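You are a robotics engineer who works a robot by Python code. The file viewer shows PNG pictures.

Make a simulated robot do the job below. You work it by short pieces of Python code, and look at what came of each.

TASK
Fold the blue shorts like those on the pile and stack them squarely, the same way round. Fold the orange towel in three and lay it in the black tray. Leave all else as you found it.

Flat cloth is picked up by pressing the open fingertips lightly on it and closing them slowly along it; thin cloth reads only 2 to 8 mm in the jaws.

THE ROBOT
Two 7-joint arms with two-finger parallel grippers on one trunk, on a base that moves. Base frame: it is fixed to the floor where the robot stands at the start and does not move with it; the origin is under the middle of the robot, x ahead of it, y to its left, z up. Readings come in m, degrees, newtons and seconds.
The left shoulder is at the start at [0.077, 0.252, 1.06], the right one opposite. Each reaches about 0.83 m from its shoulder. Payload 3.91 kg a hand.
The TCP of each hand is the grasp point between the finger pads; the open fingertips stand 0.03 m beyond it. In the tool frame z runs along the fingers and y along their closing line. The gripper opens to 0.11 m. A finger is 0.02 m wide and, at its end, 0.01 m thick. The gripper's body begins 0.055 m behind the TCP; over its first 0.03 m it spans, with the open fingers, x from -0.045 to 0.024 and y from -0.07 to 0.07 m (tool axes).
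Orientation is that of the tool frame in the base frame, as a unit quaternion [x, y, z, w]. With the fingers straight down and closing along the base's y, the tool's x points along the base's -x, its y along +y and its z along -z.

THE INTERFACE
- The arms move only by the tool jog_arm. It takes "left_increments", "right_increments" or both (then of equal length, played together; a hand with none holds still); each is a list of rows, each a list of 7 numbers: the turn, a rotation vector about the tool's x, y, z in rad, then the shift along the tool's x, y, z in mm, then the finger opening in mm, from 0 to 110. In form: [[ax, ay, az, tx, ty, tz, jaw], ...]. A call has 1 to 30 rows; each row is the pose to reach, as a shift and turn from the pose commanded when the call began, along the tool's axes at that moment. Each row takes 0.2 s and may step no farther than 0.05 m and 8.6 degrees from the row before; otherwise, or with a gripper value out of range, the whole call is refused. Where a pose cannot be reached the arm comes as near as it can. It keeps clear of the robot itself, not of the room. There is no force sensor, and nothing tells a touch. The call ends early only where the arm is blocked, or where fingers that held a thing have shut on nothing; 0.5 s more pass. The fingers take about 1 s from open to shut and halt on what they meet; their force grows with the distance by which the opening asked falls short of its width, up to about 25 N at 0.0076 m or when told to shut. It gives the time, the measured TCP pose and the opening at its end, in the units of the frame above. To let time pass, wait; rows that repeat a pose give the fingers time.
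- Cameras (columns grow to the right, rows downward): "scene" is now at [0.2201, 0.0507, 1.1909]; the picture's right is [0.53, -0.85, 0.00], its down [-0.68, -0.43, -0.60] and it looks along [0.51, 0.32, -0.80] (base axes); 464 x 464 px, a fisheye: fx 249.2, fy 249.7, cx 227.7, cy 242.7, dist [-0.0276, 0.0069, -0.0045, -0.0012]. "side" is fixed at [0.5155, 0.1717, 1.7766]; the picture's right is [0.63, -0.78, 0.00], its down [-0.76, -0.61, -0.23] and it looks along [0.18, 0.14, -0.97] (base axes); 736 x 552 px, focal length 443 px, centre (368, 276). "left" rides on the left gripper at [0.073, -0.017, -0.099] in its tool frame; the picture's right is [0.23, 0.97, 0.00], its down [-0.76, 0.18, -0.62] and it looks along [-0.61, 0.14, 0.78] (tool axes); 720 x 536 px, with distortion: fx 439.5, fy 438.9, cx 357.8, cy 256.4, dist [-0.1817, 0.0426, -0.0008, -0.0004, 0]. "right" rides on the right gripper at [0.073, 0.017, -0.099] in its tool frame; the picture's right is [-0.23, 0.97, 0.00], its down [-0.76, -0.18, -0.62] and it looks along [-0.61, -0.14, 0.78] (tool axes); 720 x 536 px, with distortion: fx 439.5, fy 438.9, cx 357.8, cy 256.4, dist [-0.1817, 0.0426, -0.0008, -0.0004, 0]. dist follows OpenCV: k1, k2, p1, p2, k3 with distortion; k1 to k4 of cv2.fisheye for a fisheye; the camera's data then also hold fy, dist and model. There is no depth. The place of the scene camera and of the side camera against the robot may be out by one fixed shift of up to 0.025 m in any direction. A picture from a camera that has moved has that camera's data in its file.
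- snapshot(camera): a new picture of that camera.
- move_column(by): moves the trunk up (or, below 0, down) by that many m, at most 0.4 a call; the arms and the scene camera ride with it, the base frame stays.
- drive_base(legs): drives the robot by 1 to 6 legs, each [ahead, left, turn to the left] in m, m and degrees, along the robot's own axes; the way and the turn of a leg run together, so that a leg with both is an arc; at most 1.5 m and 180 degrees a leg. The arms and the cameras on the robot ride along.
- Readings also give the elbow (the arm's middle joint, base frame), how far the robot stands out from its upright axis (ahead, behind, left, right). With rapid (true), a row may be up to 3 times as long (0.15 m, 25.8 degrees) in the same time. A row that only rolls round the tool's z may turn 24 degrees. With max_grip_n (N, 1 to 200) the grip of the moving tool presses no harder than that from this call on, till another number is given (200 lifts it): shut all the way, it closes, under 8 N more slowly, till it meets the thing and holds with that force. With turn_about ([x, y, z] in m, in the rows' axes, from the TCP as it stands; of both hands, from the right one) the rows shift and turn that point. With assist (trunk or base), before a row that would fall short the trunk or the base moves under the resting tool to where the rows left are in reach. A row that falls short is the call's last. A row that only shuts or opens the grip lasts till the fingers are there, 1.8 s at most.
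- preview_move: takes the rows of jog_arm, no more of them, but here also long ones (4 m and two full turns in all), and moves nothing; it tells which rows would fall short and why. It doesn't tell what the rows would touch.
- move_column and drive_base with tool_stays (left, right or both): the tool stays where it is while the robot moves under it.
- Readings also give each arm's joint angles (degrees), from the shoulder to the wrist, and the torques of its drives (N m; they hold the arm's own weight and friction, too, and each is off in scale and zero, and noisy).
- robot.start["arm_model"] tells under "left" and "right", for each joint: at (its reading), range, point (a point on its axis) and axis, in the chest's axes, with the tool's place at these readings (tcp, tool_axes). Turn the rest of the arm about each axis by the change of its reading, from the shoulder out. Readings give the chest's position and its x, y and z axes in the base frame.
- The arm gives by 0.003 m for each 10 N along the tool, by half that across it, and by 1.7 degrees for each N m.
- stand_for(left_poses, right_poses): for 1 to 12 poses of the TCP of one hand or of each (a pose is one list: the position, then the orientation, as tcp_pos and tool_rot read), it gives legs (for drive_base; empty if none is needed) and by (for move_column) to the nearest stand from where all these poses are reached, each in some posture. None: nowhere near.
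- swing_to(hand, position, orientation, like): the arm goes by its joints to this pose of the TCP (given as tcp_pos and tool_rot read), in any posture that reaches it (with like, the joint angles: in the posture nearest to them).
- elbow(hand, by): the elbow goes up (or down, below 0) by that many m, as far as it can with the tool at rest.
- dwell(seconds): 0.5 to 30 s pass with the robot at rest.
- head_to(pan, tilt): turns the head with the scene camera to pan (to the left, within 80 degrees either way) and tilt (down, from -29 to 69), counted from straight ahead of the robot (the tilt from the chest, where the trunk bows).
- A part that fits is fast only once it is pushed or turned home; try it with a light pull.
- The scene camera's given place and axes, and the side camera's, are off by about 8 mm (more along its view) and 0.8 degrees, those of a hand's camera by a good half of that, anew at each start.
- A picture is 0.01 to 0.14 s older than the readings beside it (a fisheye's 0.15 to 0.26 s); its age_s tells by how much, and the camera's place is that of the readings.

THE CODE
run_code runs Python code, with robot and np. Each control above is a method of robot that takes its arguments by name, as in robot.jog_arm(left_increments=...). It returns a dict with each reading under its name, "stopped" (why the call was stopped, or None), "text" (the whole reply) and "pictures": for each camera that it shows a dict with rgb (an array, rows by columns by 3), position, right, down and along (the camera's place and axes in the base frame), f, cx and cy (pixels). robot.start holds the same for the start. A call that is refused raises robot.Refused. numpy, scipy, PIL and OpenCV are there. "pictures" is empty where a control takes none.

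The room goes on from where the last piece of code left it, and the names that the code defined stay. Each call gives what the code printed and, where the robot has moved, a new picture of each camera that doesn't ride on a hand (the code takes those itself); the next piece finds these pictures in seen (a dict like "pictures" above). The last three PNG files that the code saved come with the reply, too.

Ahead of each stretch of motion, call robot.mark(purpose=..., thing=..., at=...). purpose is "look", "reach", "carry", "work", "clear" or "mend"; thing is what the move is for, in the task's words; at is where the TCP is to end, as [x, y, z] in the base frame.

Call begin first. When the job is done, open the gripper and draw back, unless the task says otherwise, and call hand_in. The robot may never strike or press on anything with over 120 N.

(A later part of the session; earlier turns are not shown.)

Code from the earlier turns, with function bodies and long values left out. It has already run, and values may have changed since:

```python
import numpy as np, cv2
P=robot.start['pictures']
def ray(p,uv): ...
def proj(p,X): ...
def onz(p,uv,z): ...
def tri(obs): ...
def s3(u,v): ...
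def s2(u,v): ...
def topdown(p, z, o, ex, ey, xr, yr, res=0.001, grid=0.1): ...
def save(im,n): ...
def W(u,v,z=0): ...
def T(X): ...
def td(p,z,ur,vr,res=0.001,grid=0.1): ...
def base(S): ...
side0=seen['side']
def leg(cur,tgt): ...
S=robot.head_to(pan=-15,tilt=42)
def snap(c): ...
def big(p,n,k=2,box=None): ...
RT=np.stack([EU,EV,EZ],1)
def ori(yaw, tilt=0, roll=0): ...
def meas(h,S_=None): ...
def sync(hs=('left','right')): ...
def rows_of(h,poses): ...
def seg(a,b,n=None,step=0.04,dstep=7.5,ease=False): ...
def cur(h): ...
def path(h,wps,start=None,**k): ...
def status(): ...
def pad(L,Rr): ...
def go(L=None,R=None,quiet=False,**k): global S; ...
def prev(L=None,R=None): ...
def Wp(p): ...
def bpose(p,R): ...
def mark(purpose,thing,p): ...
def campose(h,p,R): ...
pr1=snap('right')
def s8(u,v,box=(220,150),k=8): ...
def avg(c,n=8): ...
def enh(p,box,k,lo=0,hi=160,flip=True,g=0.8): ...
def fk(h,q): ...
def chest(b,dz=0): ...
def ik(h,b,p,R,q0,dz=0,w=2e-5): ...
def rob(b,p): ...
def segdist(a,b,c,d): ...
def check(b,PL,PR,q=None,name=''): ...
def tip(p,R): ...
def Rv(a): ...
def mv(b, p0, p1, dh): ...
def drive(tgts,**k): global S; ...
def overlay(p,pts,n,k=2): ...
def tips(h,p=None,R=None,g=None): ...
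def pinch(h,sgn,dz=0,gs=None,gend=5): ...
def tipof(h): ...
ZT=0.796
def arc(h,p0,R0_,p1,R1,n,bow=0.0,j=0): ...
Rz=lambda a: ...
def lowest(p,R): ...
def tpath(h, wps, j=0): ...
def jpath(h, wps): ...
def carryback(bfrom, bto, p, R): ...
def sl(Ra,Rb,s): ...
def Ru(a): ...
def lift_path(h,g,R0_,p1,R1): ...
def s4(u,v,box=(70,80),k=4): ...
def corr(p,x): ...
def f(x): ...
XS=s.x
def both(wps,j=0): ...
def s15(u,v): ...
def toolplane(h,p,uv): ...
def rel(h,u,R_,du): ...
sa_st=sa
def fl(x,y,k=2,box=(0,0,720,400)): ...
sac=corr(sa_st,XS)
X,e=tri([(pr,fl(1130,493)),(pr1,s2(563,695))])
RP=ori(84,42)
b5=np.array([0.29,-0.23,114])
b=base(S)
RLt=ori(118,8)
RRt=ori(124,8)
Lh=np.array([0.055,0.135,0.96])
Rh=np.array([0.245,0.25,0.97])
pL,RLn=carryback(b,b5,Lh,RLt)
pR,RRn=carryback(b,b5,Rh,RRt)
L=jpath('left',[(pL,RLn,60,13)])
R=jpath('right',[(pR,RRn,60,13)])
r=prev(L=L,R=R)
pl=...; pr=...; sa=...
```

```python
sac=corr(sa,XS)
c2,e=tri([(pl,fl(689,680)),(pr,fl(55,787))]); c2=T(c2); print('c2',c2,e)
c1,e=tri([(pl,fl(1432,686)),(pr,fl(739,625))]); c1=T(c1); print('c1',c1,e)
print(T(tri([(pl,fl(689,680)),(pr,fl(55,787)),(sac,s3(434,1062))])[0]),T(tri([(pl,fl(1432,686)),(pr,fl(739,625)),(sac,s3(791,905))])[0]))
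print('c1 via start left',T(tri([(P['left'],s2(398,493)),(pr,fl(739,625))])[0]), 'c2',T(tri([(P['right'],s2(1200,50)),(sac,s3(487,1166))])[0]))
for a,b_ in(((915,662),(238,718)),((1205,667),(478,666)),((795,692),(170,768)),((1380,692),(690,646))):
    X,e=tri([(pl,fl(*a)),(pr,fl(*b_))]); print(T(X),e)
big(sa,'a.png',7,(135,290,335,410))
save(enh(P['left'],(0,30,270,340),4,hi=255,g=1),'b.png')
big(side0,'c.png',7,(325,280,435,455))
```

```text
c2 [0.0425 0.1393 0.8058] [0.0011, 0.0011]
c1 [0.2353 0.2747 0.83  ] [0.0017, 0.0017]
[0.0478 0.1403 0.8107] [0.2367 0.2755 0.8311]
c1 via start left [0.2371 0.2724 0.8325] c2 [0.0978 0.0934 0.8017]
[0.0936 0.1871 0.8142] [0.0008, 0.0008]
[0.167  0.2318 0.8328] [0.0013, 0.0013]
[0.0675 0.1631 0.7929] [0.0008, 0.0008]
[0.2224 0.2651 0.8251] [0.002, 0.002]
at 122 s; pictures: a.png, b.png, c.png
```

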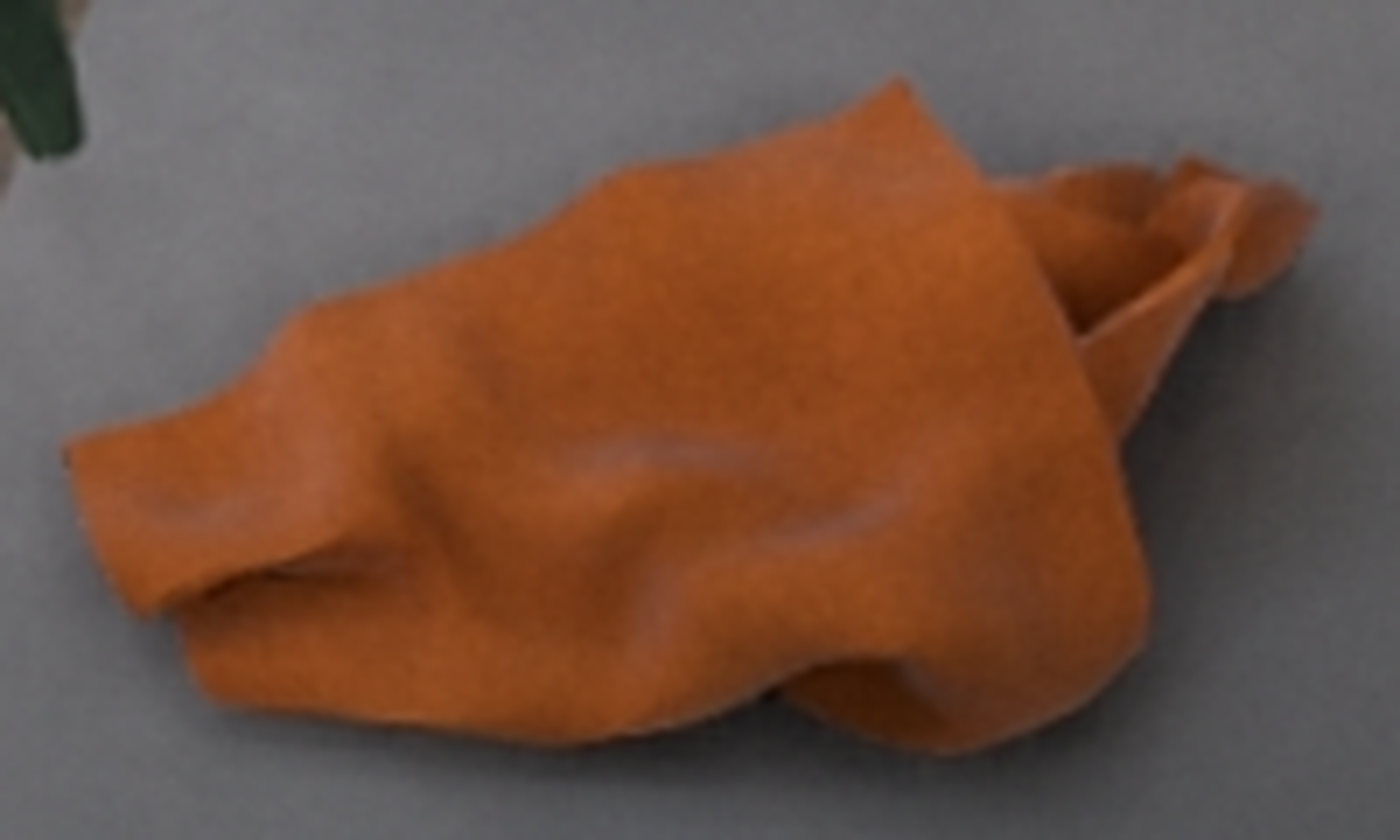

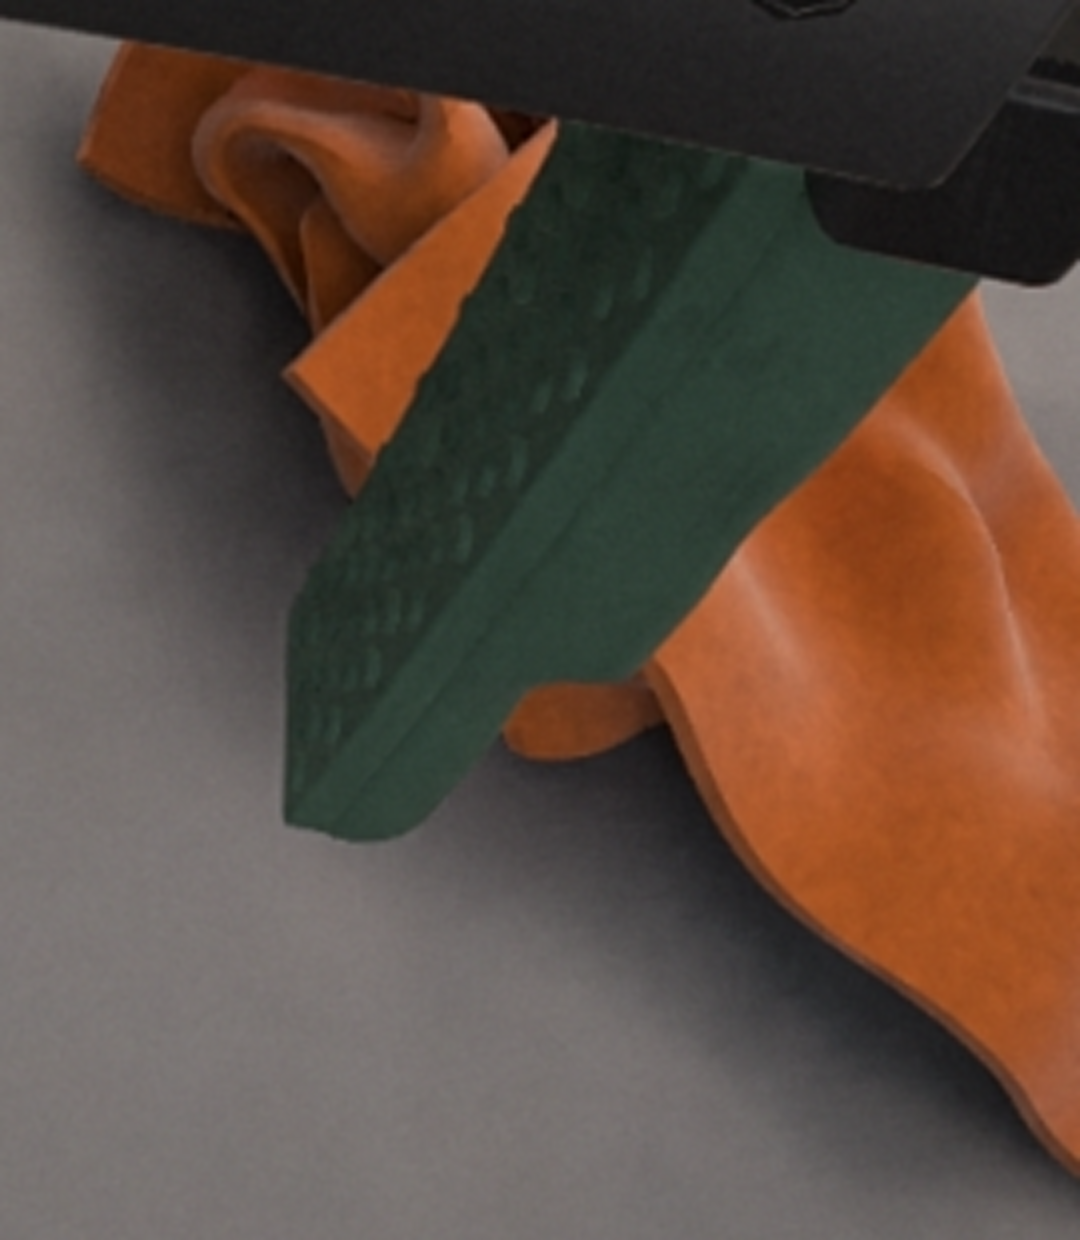

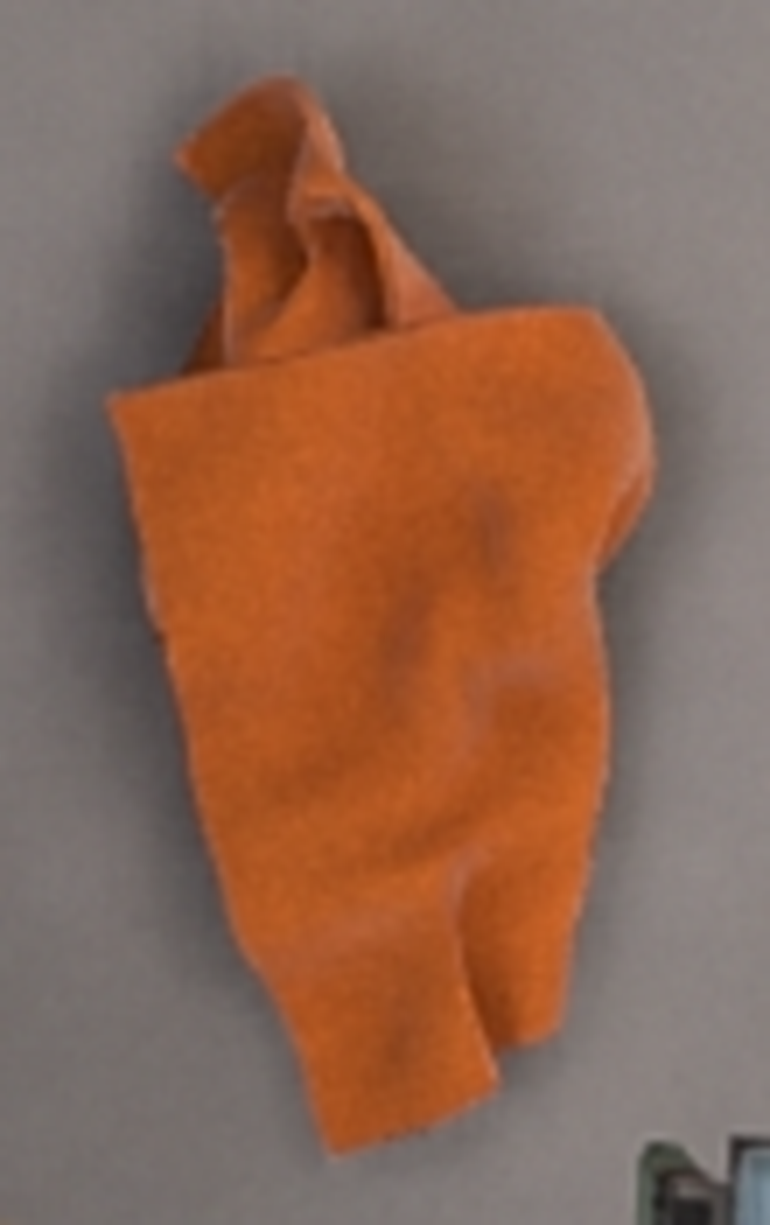

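```python
c2=np.array([0.044,0.1395,0.806]); c1=np.array([0.236,0.2735,0.831])
e=(c1-c2)*[1,1,0]; e/=np.linalg.norm(e); nn=np.array([e[1],-e[0],0]); yw=np.degrees(np.arctan2(e[1],e[0]))+90; print(e,nn,yw)
RLt=ori(yw,0,0); RRt=ori(yw,0,35)
Lp=c2+0.03*e+0.012*nn; Lp[2]=0.7965
Rp=c1-0.02*e+0.005*nn; Rp[2]=0.82
q=check(base(S),(tip(Lp,RLt),RLt),(tip(Rp,RRt),RRt),None,'grasp')
L=jpath('left',[(Lp+[0,0,0.04],RLt,38,8)]); R=jpath('right',[(Rp-0.05*RRt[:,2],RRt,42,8)])
r=prev(L=L,R=R)
if 'every row' in r['text']:
    mark('reach','orange towel',R[-1][0])
    go(L=L,R=R)
    pl2=snap('left');pr2=snap('right')
    overlay(pl2,tips('left',tip(Lp,RLt),RLt,0.038),'a.png'); overlay(pr2,tips('right',tip(Rp,RRt),RRt,0.042)+[c1],'b.png')
```

```text
[0.82   0.5723 0.    ] [ 0.5723 -0.82    0.    ] 124.91183021660999
grasp left err 0.000 [ 124.   21. -100.  109.   89.  -81.   99.] sw 0.420 wrist [0.44 0.05 1.02] elb [0.4  0.35 1.07]
grasp right err 0.000 [ 106.   51.  -79.  106.  -74.   68. -142.] sw 0.432 wrist [ 0.5  -0.26  1.  ] elb [ 0.3  -0.49  1.  ]
   arms apart 0.202
every row is in reach
t 124.6 stopped None base [  0.2946  -0.2354 113.9   ] trunk [-0.324, 0.19]
left [0.0749 0.1466 0.8666] err [-0.6 -0.2  0.1] 0.3 gap 0.0374 q [127.9, 22.0, -96.8, 110.3, 93.1, -83.8, 99.1] elb [-0.1859 -0.0146  1.0881]
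right [0.2596 0.2844 0.8853] err [-0.5  0.2 -0.2] 0.2 gap 0.0421 q [109.7, 54.2, -77.0, 105.9, -68.7, 72.6, -143.4] elb [0.6373 0.2365 1.0201]
at 125 s; pictures: scene, side, a.png, b.png
```

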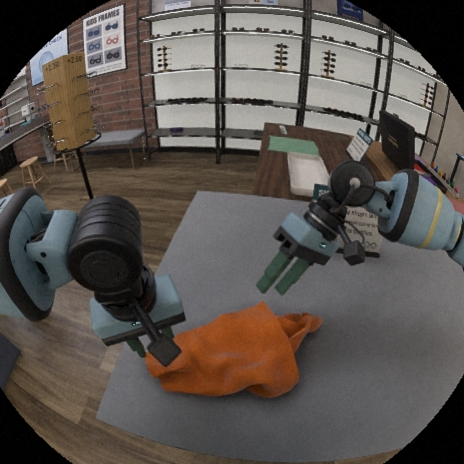

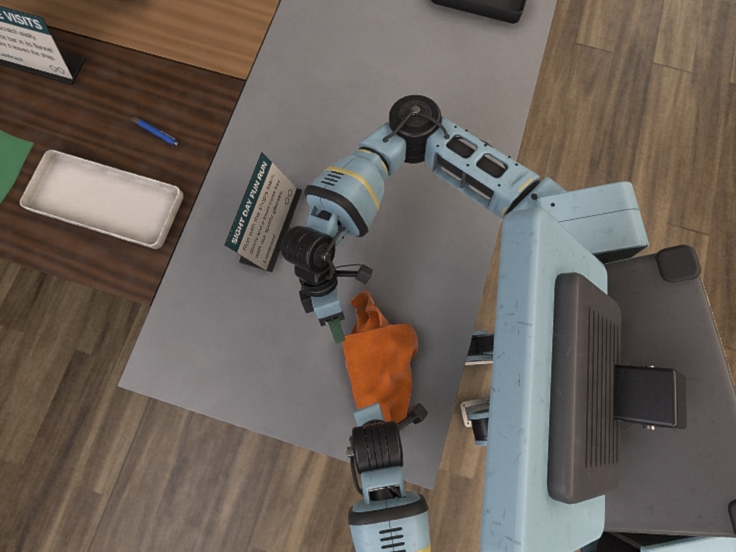

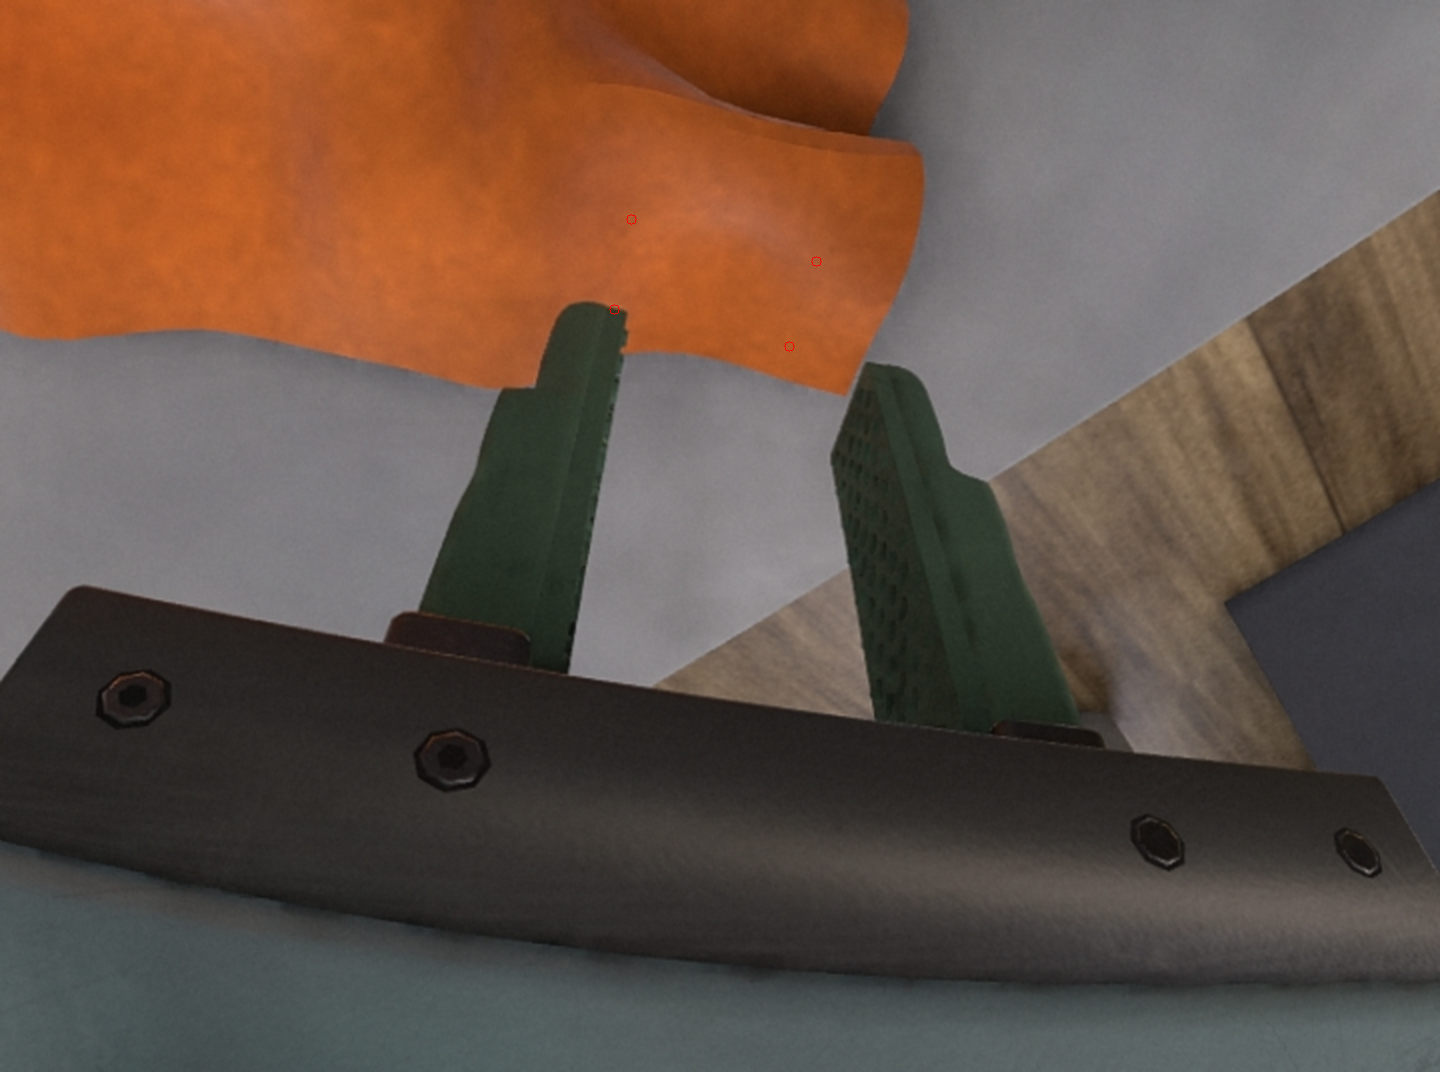

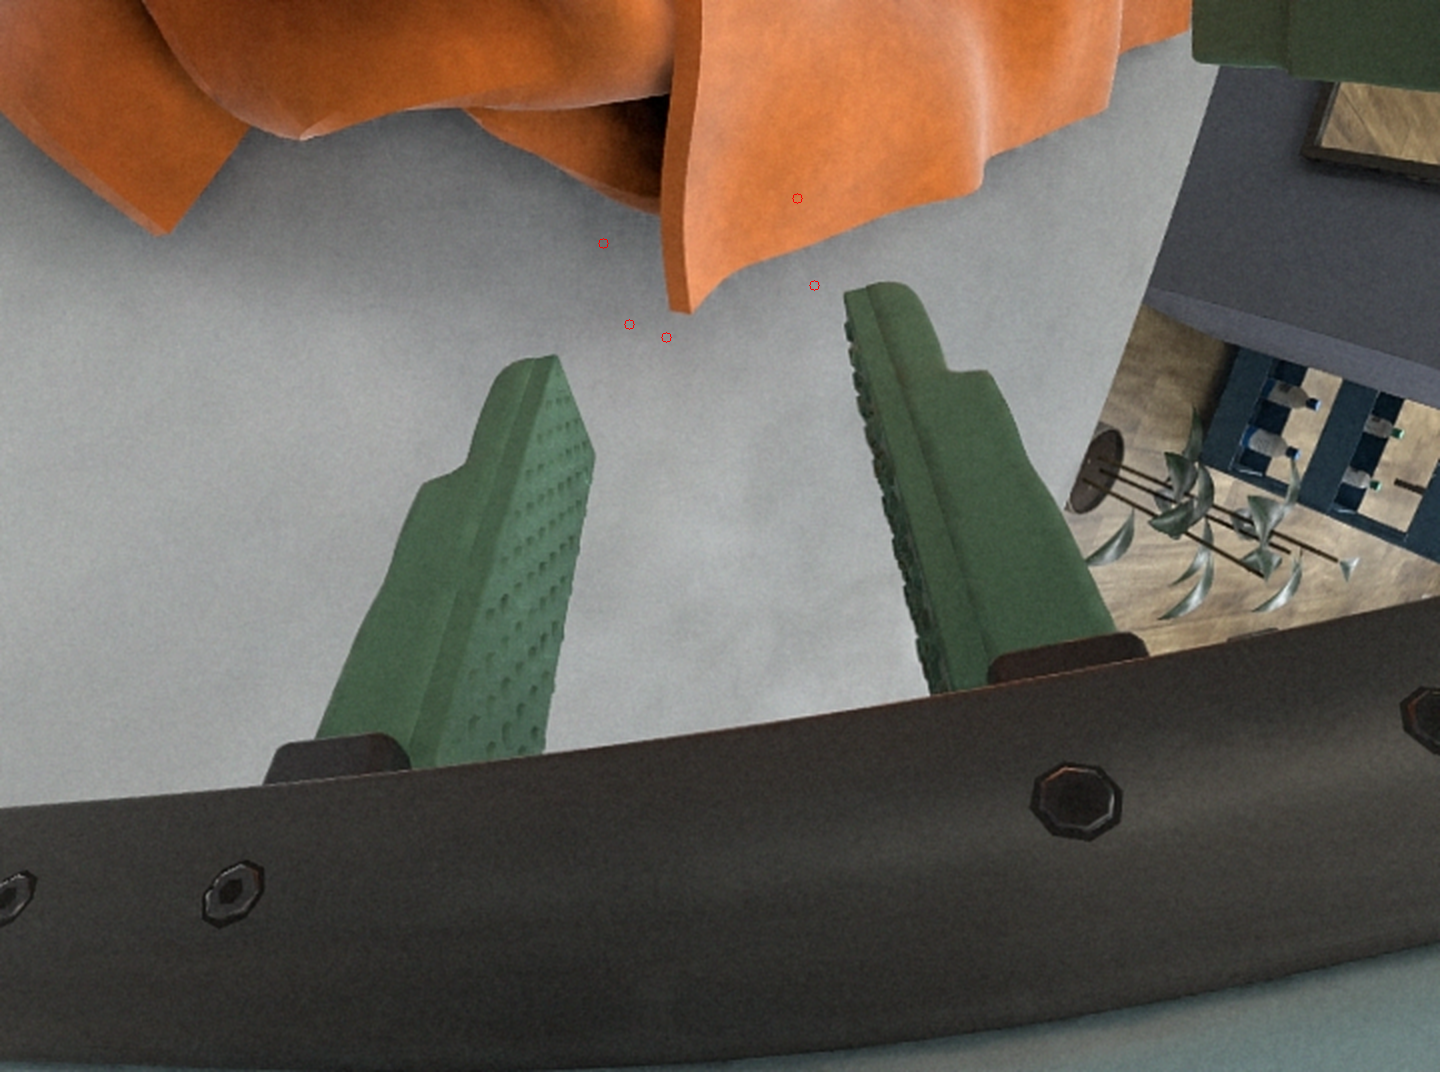

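```python
X,er=tri([(pr2,s2(691,313)),(pr,fl(739,625))]); c1b=T(X); print(c1b,er)
X,er=tri([(pr2,s2(691,313)),(pr,fl(739,625)),(pl,fl(1432,686))]); print(T(X),er)
sn=lambda p:np.array([(p-c1b)@e,(p-c1b)@nn,p[2]]).round(4)
for z in(0.8,0.81): print([sn(T(onz(pr2,s2(*uv),z))[0]) for uv in((660,213),(560,165),(470,112))])
X,er=tri([(pr2,s2(165,233)),(pr,fl(1004,733))]); print('c3',T(X),sn(T(X)),er)
X,er=tri([(pr2,s2(303,138)),(pr,fl(948,758))]); print('lobe',sn(T(X)),er)
X,er=tri([(pl2,s2(846,393)),(pl,fl(689,680))]); print('c2',T(X),er)
print(T(onz(pl2,s2(846,393),0.805)))
```

```text
[0.2389 0.2672 0.842 ] [0.0009, 0.0009]
[0.2346 0.27   0.8351] [0.0028, 0.0028, 0.0031]
[array([-0.0205,  0.006 ,  0.8   ]), array([-0.0009,  0.0251,  0.8   ]), array([0.0136, 0.042 , 0.8   ])]
[array([-0.0154,  0.0096,  0.81  ]), array([0.003 , 0.0276, 0.81  ]), array([0.0168, 0.0435, 0.81  ])]
c3 [0.3249 0.2737 0.8073] [0.0743 0.0439 0.8073] [0.0016, 0.0016]
lobe [0.0486 0.051  0.8282] [0.0018, 0.0018]
c2 [0.0419 0.1399 0.8056] [0.0004, 0.0004]
[[0.0417 0.1396 0.805 ]]
at 125 s; pictures: none, as the robot has not moved
```

```python
Lp=np.array([0.042,0.14,0])+0.029*e+0.012*nn; Lp[2]=0.7965
Rp=c1-0.022*e+0.007*nn; Rp[2]=0.823
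L=jpath('left',[(Lp+[0,0,0.01],RLt,38,2),(Lp,RLt,38,2)]); R=jpath('right',[(Rp,RRt,42,4)])
mark('reach','orange towel',R[-1][0])
go(L=L,R=R)
pl2=snap('left');pr2=snap('right')
big(pl2,'a.png',1.5);big(pr2,'b.png',1.5)
```

```text
t 125.9 stopped None base [  0.2946  -0.2354 113.9   ] trunk [-0.324, 0.19]
left [0.0728 0.1463 0.8291] err [ 0.2 -0.5  2.6] 0.3 gap 0.0376 q [124.1, 22.1, -99.2, 109.9, 88.5, -81.3, 99.0] elb [-0.1869 -0.0144  1.066 ]
right [0.2363 0.264  0.8474] err [ 0.2 -1.  -0.2] 0.2 gap 0.0421 q [105.9, 51.2, -78.9, 107.5, -73.8, 67.5, -140.7] elb [0.6225 0.2401 1.0011]
at 126 s; pictures: scene, side, a.png, b.png
```

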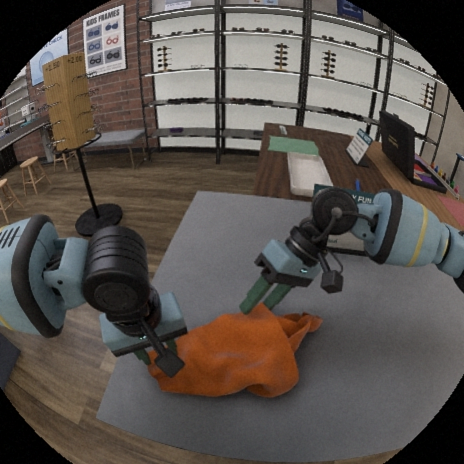

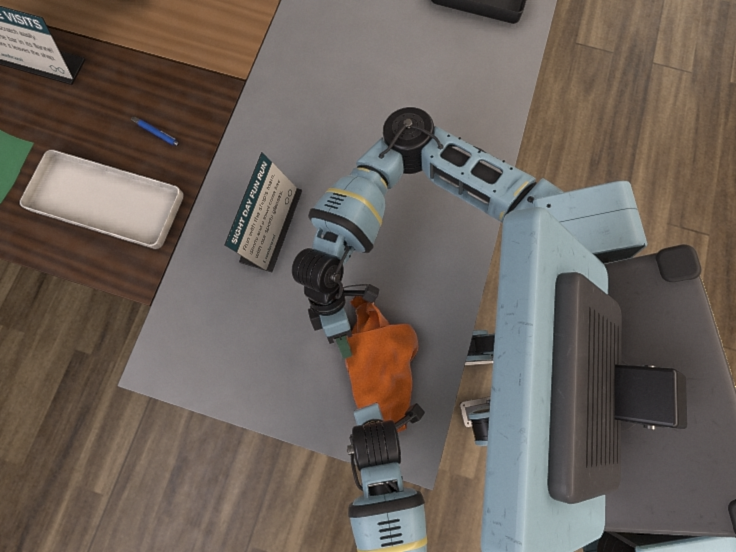

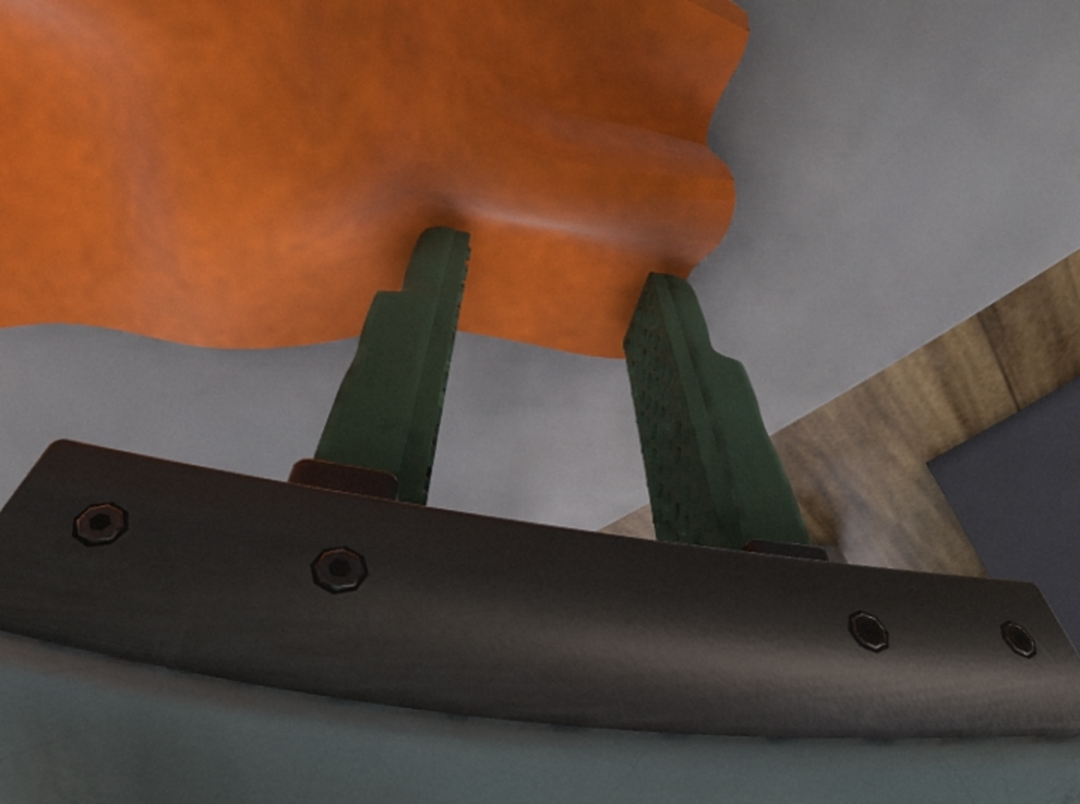

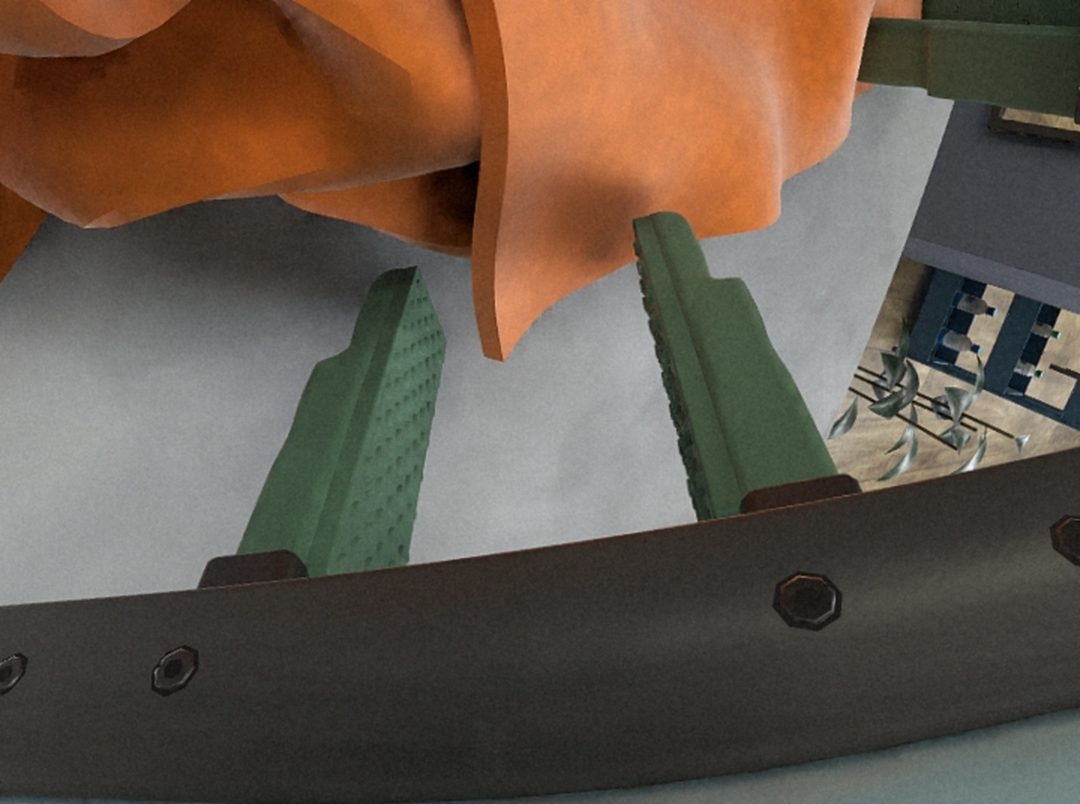

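```python
pt,R_=meas('right')
X,er=tri([(pr2,s15(502,360)),(pr,fl(739,625))]); print(T(X),er,R_.T@(T(X)-pt))
X,er=tri([(pr2,s15(502,360)),(pl,fl(1432,686))]); print(T(X),er,R_.T@(T(X)-pt))
o=R_.T@(T(pr2['position'])-pt)
for uv in((502,360),(550,300),(635,260),(416,267),(445,340),(634,220)):
    d=R_.T@(ray(pr2,s15(*uv))[0]@RT); print(uv,[(o+d*(z-o[2])/d[2]).round(4).tolist() for z in(0.01,0.02,0.03)])
```

```text
[0.2385 0.2667 0.8416] [0.0013, 0.0013] [-0.001  -0.0061  0.0028]
[0.2325 0.2698 0.8348] [0.002, 0.002] [-0.007  -0.0074  0.0102]
(502, 360) [[-0.0045, -0.0074, 0.01], [-0.0115, -0.0097, 0.02], [-0.0186, -0.012, 0.03]]
(550, 300) [[0.0074, 0.0054, 0.01], [0.0014, 0.0042, 0.02], [-0.0046, 0.003, 0.03]]
(635, 260) [[0.0124, 0.0226, 0.01], [0.0069, 0.0231, 0.02], [0.0014, 0.0235, 0.03]]
(416, 267) [[0.0202, -0.0175, 0.01], [0.0154, -0.0208, 0.02], [0.0106, -0.024, 0.03]]
(445, 340) [[0.003, -0.0173, 0.01], [-0.0033, -0.0205, 0.02], [-0.0097, -0.0238, 0.03]]
(634, 220) [[0.0205, 0.0236, 0.01], [0.0157, 0.0242, 0.02], [0.0109, 0.0247, 0.03]]
at 126 s; pictures: none, as the robot has not moved
```

```python
L=pinch('left',0,0.0005,gs=[32,26,20,14,0,0,0])
p,R_,g=cur('right'); R=[(p+0.004*nn,R_,float(g)) for g in(38,30,22,14,0,0,0)]
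mark('work','orange towel',R[-1][0])
go(L=L,R=R)
big(snap('left'),'a.png',1.2);big(snap('right'),'b.png',1.2)
```

```text
t 133.6 stopped None base [  0.2946  -0.2354 113.9   ] trunk [-0.324, 0.19]
left [0.0729 0.1476 0.8297] err [0.2 0.8 2.7] 0.4 gap 0.0043 q [124.7, 22.0, -99.9, 109.8, 89.0, -80.5, 98.9] elb [-0.1871 -0.0144  1.069 ]
right [0.238  0.2614 0.8474] err [-0.4 -0.3 -0.2] 0.2 gap 0.0037 q [105.7, 51.7, -78.8, 108.4, -74.0, 67.2, -140.4] elb [0.6243 0.2392 1.0009]
at 134 s; pictures: scene, side, a.png, b.png
```

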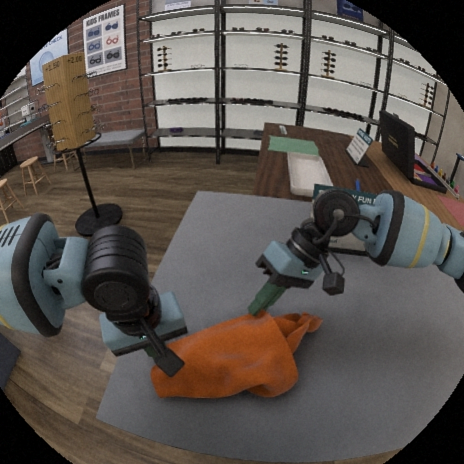

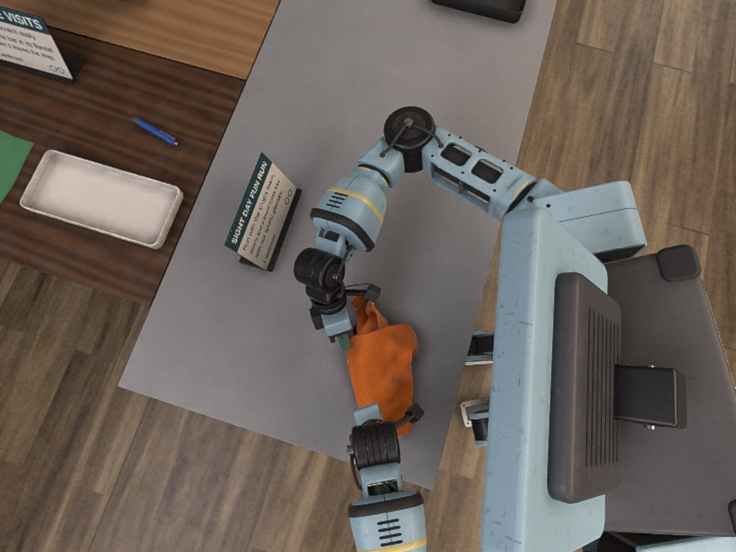

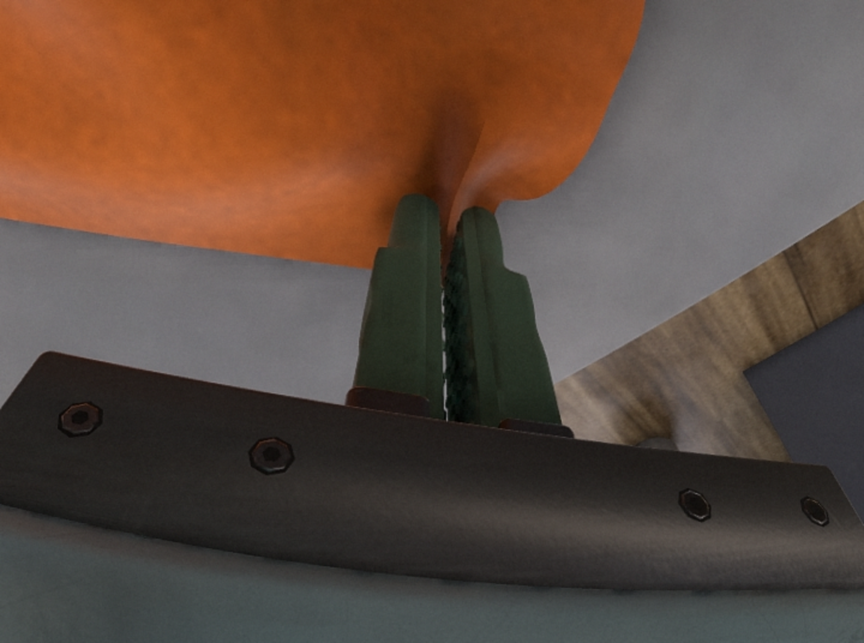

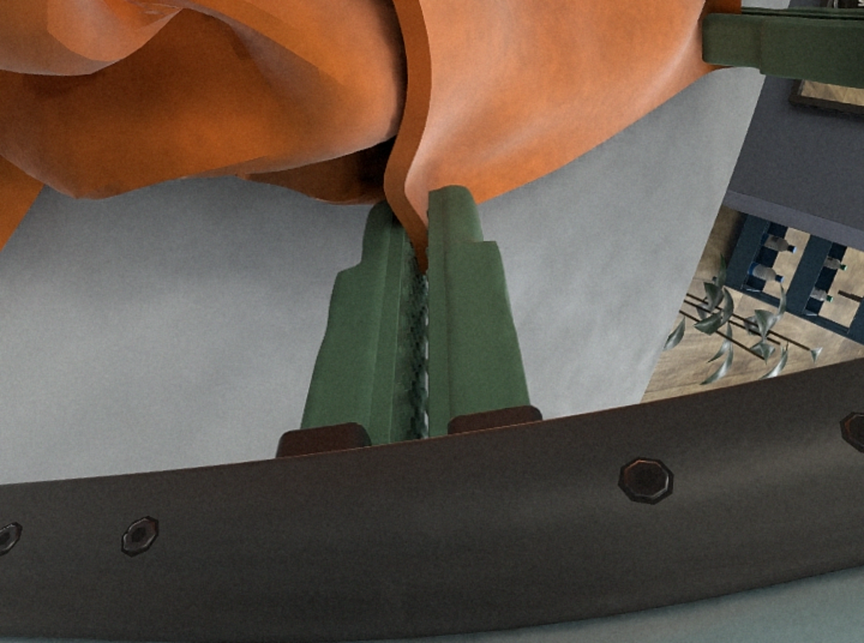

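```python
b=base(S)
def fromrob(b,p): return Rz(b[2])@np.array(p,float)+[b[0],b[1],0]
Lg=tipof('left');Rg=tipof('right'); print(np.linalg.norm(Lg-Rg))
D=0.182
def pair(b,a,l,z,t,rl=-12,rr=22,dy=0,d=None):
    d=d or D
    hv=np.array([np.sin(np.radians(dy)),-np.cos(np.radians(dy)),0])*d/2
    return (fromrob(b,np.array([a,l,z])-hv),ori(b[2]+dy,t,rl)),(fromrob(b,np.array([a,l,z])+hv),ori(b[2]+dy,t,rr))
wps=[(pair(b,0.46,-0.045,0.89,6,-4,32,10),4),(pair(b,0.49,-0.05,1.05,28,-10,26,6),6),(pair(b,0.54,-0.05,1.2,50,-12,22,2),6),(pair(b,0.58,-0.05,1.31,68,-12,22,0),5)]
q=None
for (a,c),n in wps: q=check(b,(tip(*a),a[1]),(tip(*c),c[1]),q)
L=jpath('left',[(a[0],a[1],0,n) for (a,c),n in wps]); R=jpath('right',[(c[0],c[1],0,n) for (a,c),n in wps])
r=prev(L=L,R=R)
```

```text
0.18631451166432383
 left err 0.000 [133.  24. -93. 114.  93. -84. 100.] sw 0.399 wrist [0.42 0.06 1.11] elb [0.39 0.36 1.12]
 right err 0.000 [ 113.   53.  -76.  114.  -75.   71. -134.] sw 0.401 wrist [ 0.48 -0.25  1.08] elb [ 0.3  -0.5   1.03]
   arms apart 0.200
 left err 0.000 [148.  26. -84. 115.  90. -88.  94.] sw 0.396 wrist [0.38 0.07 1.24] elb [0.36 0.37 1.2 ]
 right err 0.000 [ 130.   53.  -68.  119.  -82.   76. -124.] sw 0.379 wrist [ 0.42 -0.25  1.22] elb [ 0.29 -0.5   1.1 ]
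   arms apart 0.200
 left err 0.000 [158.  26. -81. 104.  81. -85.  78.] sw 0.441 wrist [0.37 0.08 1.34] elb [0.33 0.37 1.25]
 right err 0.000 [ 144.   47.  -65.  110.  -94.   79. -123.] sw 0.415 wrist [ 0.39 -0.23  1.33] elb [ 0.3  -0.47  1.16]
   arms apart 0.199
 left err 0.000 [163.  24. -81.  94.  70. -78.  68.] sw 0.479 wrist [0.38 0.09 1.39] elb [0.31 0.36 1.27]
 right err 0.000 [ 150.   42.  -65.  101. -105.   74. -129.] sw 0.454 wrist [ 0.39 -0.22  1.39] elb [ 0.31 -0.45  1.2 ]
   arms apart 0.199
left hand would fall short: row 15, 16, 17, 18, 19, 20, 21 (row 15: the arm would meet the robot's body; short by 0.022 m and 3.0 degrees; the last pose is in reach with the trunk moved by -0.05 m; with assist the robot looks for a place from which the rows are in reach)
at 134 s; pictures: scene, side
```

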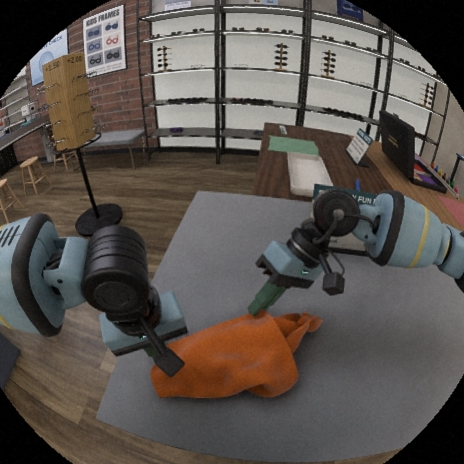

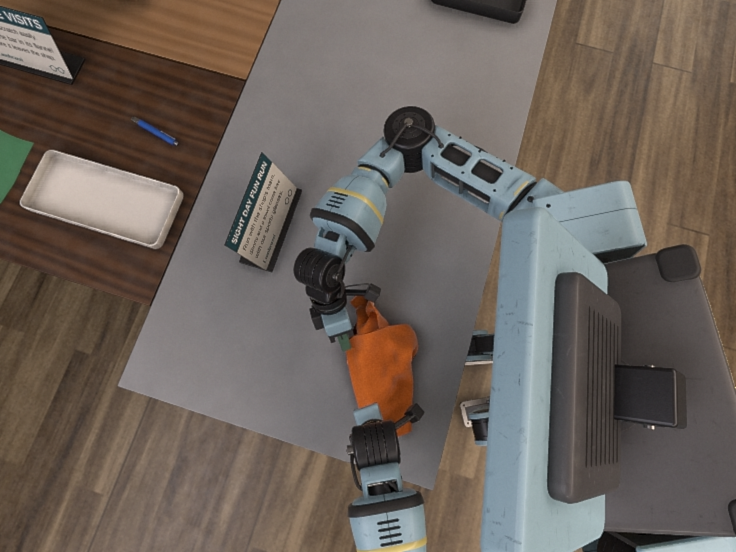

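```python
wps=[(pair(b,0.465,-0.045,0.89,6,-4,32,10),4),(pair(b,0.53,-0.055,1.05,28,-10,26,6),6),(pair(b,0.62,-0.07,1.2,52,-12,22,2),6),(pair(b,0.67,-0.07,1.31,70,-12,22,0),5)]
q=None
for (a,c),n in wps: q=check(b,(tip(*a),a[1]),(tip(*c),c[1]),q)
L=jpath('left',[(a[0],a[1],0,n) for (a,c),n in wps]); R=jpath('right',[(c[0],c[1],0,n) for (a,c),n in wps])
r=prev(L=L,R=R)
if 'every row' in r['text']:
    mark('carry','orange towel',R[-1][0])
    go(L=L,R=R)
    big(snap('left'),'a.png',1.2);big(snap('right'),'b.png',1.2); big(snap('scene'),'c.png',2.5)
```

```text
left err 0.000 [133.  24. -93. 113.  93. -84.  99.] sw 0.403 wrist [0.42 0.06 1.11] elb [0.39 0.36 1.12]
 right err 0.000 [ 113.   53.  -76.  113.  -75.   71. -135.] sw 0.406 wrist [ 0.48 -0.25  1.08] elb [ 0.3  -0.5   1.03]
   arms apart 0.200
 left err 0.000 [147.  24. -86. 107.  88. -86.  88.] sw 0.430 wrist [0.42 0.06 1.24] elb [0.36 0.36 1.19]
 right err 0.000 [ 130.   51.  -69.  110.  -83.   76. -130.] sw 0.415 wrist [ 0.46 -0.25  1.22] elb [ 0.31 -0.49  1.1 ]
   arms apart 0.200
 left err 0.000 [156.  20. -86.  89.  76. -78.  70.] sw 0.498 wrist [0.45 0.06 1.33] elb [0.35 0.34 1.24]
 right err 0.000 [ 141.   44.  -68.   97.  -97.   73. -135.] sw 0.471 wrist [ 0.47 -0.25  1.33] elb [ 0.32 -0.46  1.15]
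   arms apart 0.199
 left err 0.000 [159.  16. -86.  76.  66. -67.  60.] sw 0.541 wrist [0.47 0.07 1.38] elb [0.34 0.32 1.26]
 right err 0.000 [ 147.   38.  -68.   85. -107.   65. -142.] sw 0.514 wrist [ 0.48 -0.24  1.38] elb [ 0.33 -0.43  1.19]
   arms apart 0.199
every row is in reach
t 138.4 stopped None base [  0.2946  -0.2354 113.9   ] trunk [-0.324, 0.19]
left [0.0083 0.3412 1.32  ] err [-1.1  0.3 -0. ] 0.3 gap 0.0042 q [153.6, 15.6, -77.0, 76.7, 60.1, -72.6, 58.0] elb [-0.1372 -0.0384  1.2381]
right [0.1908 0.4224 1.3199] err [-0.4 -0.7  0.4] 0.3 gap 0.0034 q [145.2, 37.1, -65.5, 85.1, -107.8, 66.0, -142.2] elb [0.5526 0.2436 1.183 ]
at 139 s; pictures: scene, side, a.png, b.png, c.png
```

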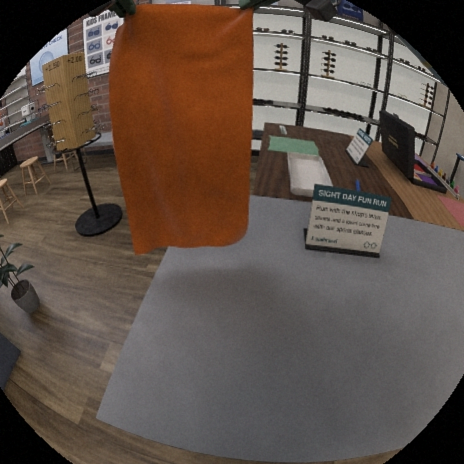

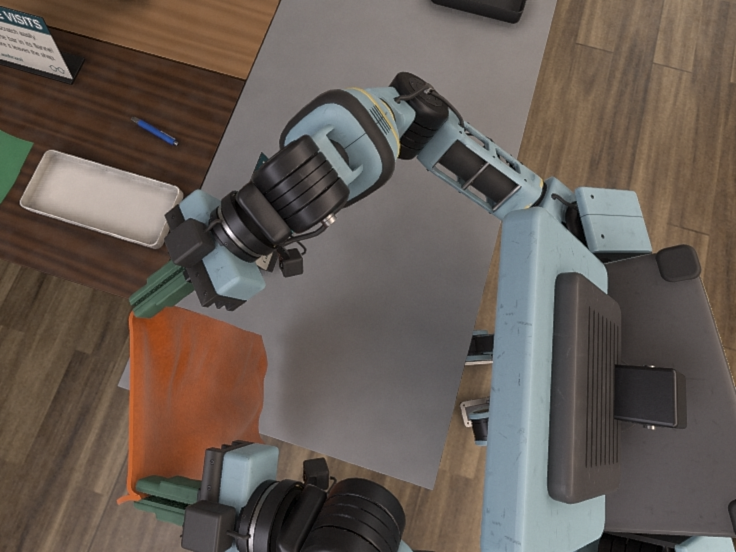

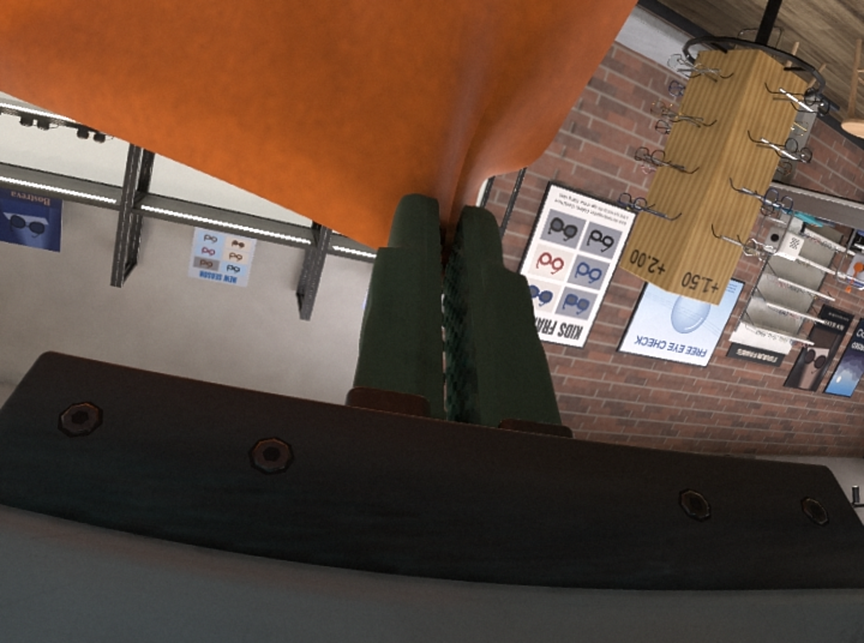

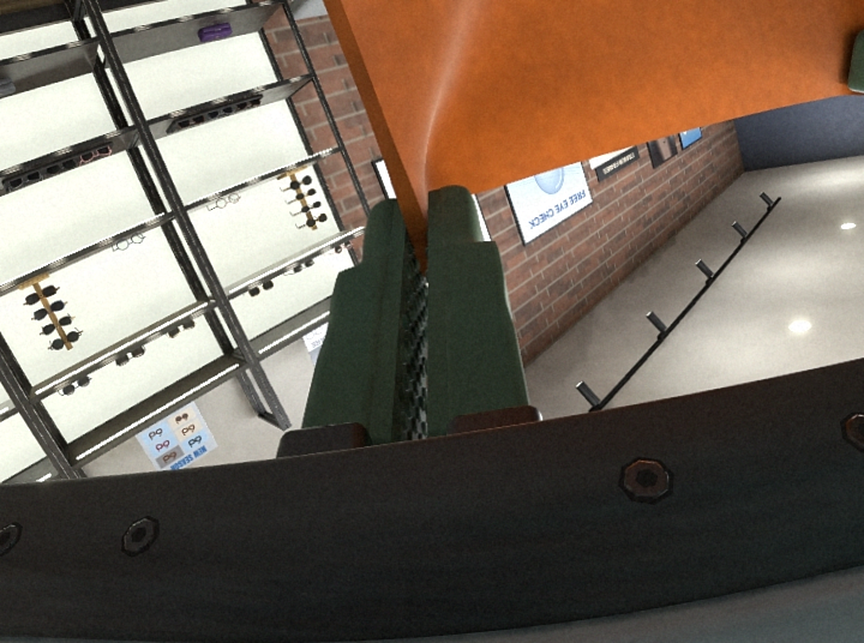

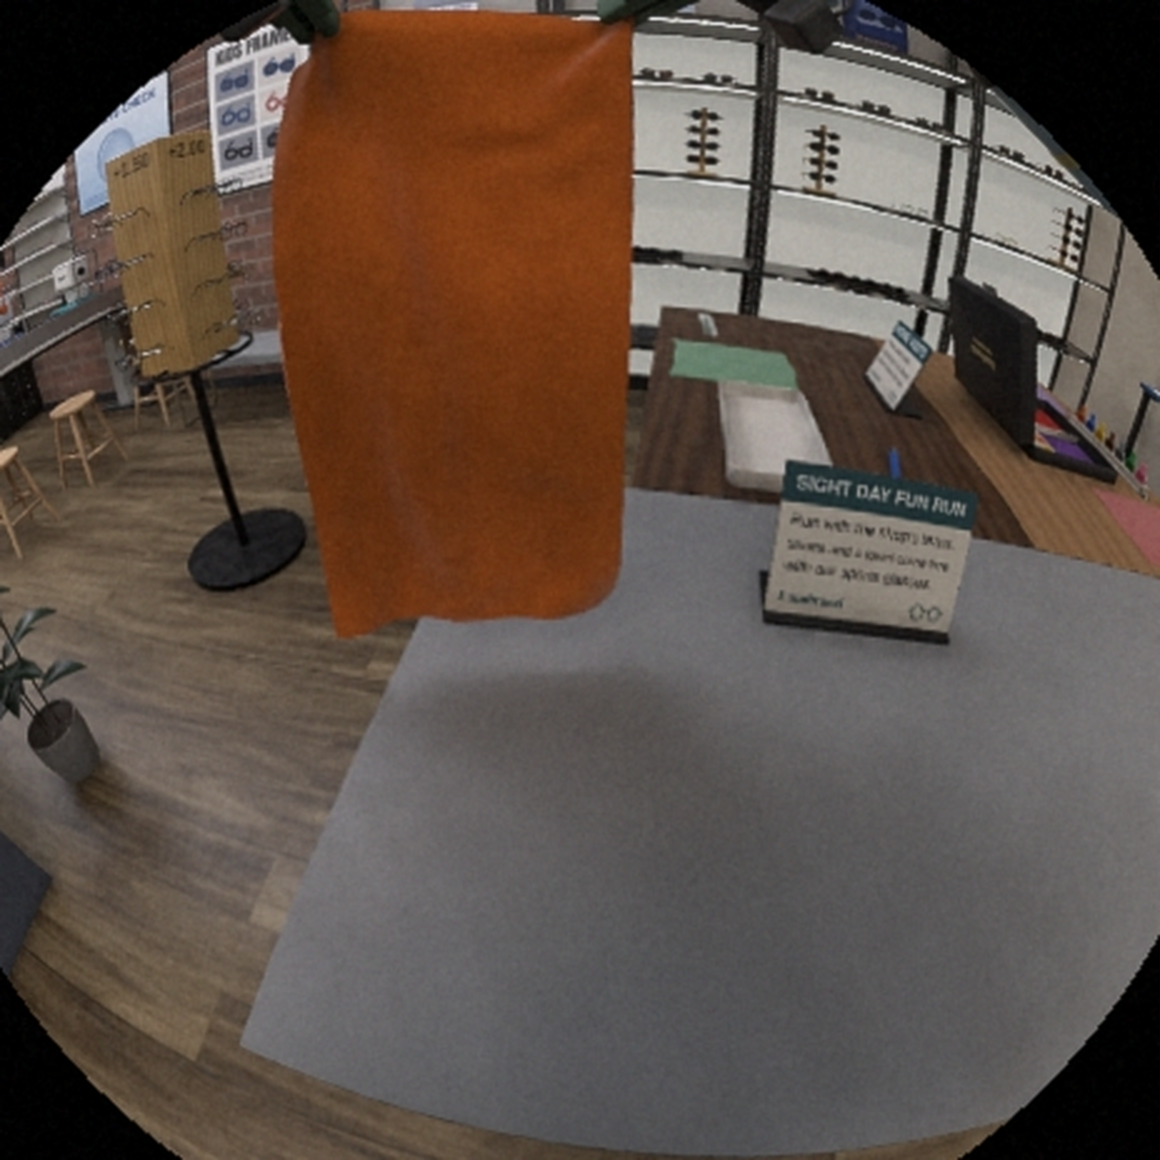

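```python
sa=avg('scene',3); sac=corr(sa,XS); sd=avg('side',3)
def s25(u,v): return [(u+.5)/2.5-.5,(v+.5)/2.5-.5]
for k,(a,b_) in {'bl':((339,638),(260,443)),'br':((600,602),(262,337)),'bm':((480,620),(263,400))}.items():
    X,er=tri([(sac,s25(*a)),(sd,b_)]); print(k,T(X),rob(b,T(X)),er)
print(tipof('left'),tipof('right'))
big(sd,'a.png',5,(100,270,300,520))
```

```text
bl [-0.0254  0.3509  0.8409] [0.6657 0.055  0.8409] [0.0182, 0.0182]
br [0.182  0.4283 0.8422] [ 0.6524 -0.1659  0.8422] [0.0065, 0.0065]
bm [0.073  0.3847 0.8419] [ 0.6566 -0.0486  0.8419] [0.0039, 0.0039]
[0.0039 0.3687 1.31  ] [0.1703 0.4424 1.31  ]
at 142 s; pictures: a.png
```

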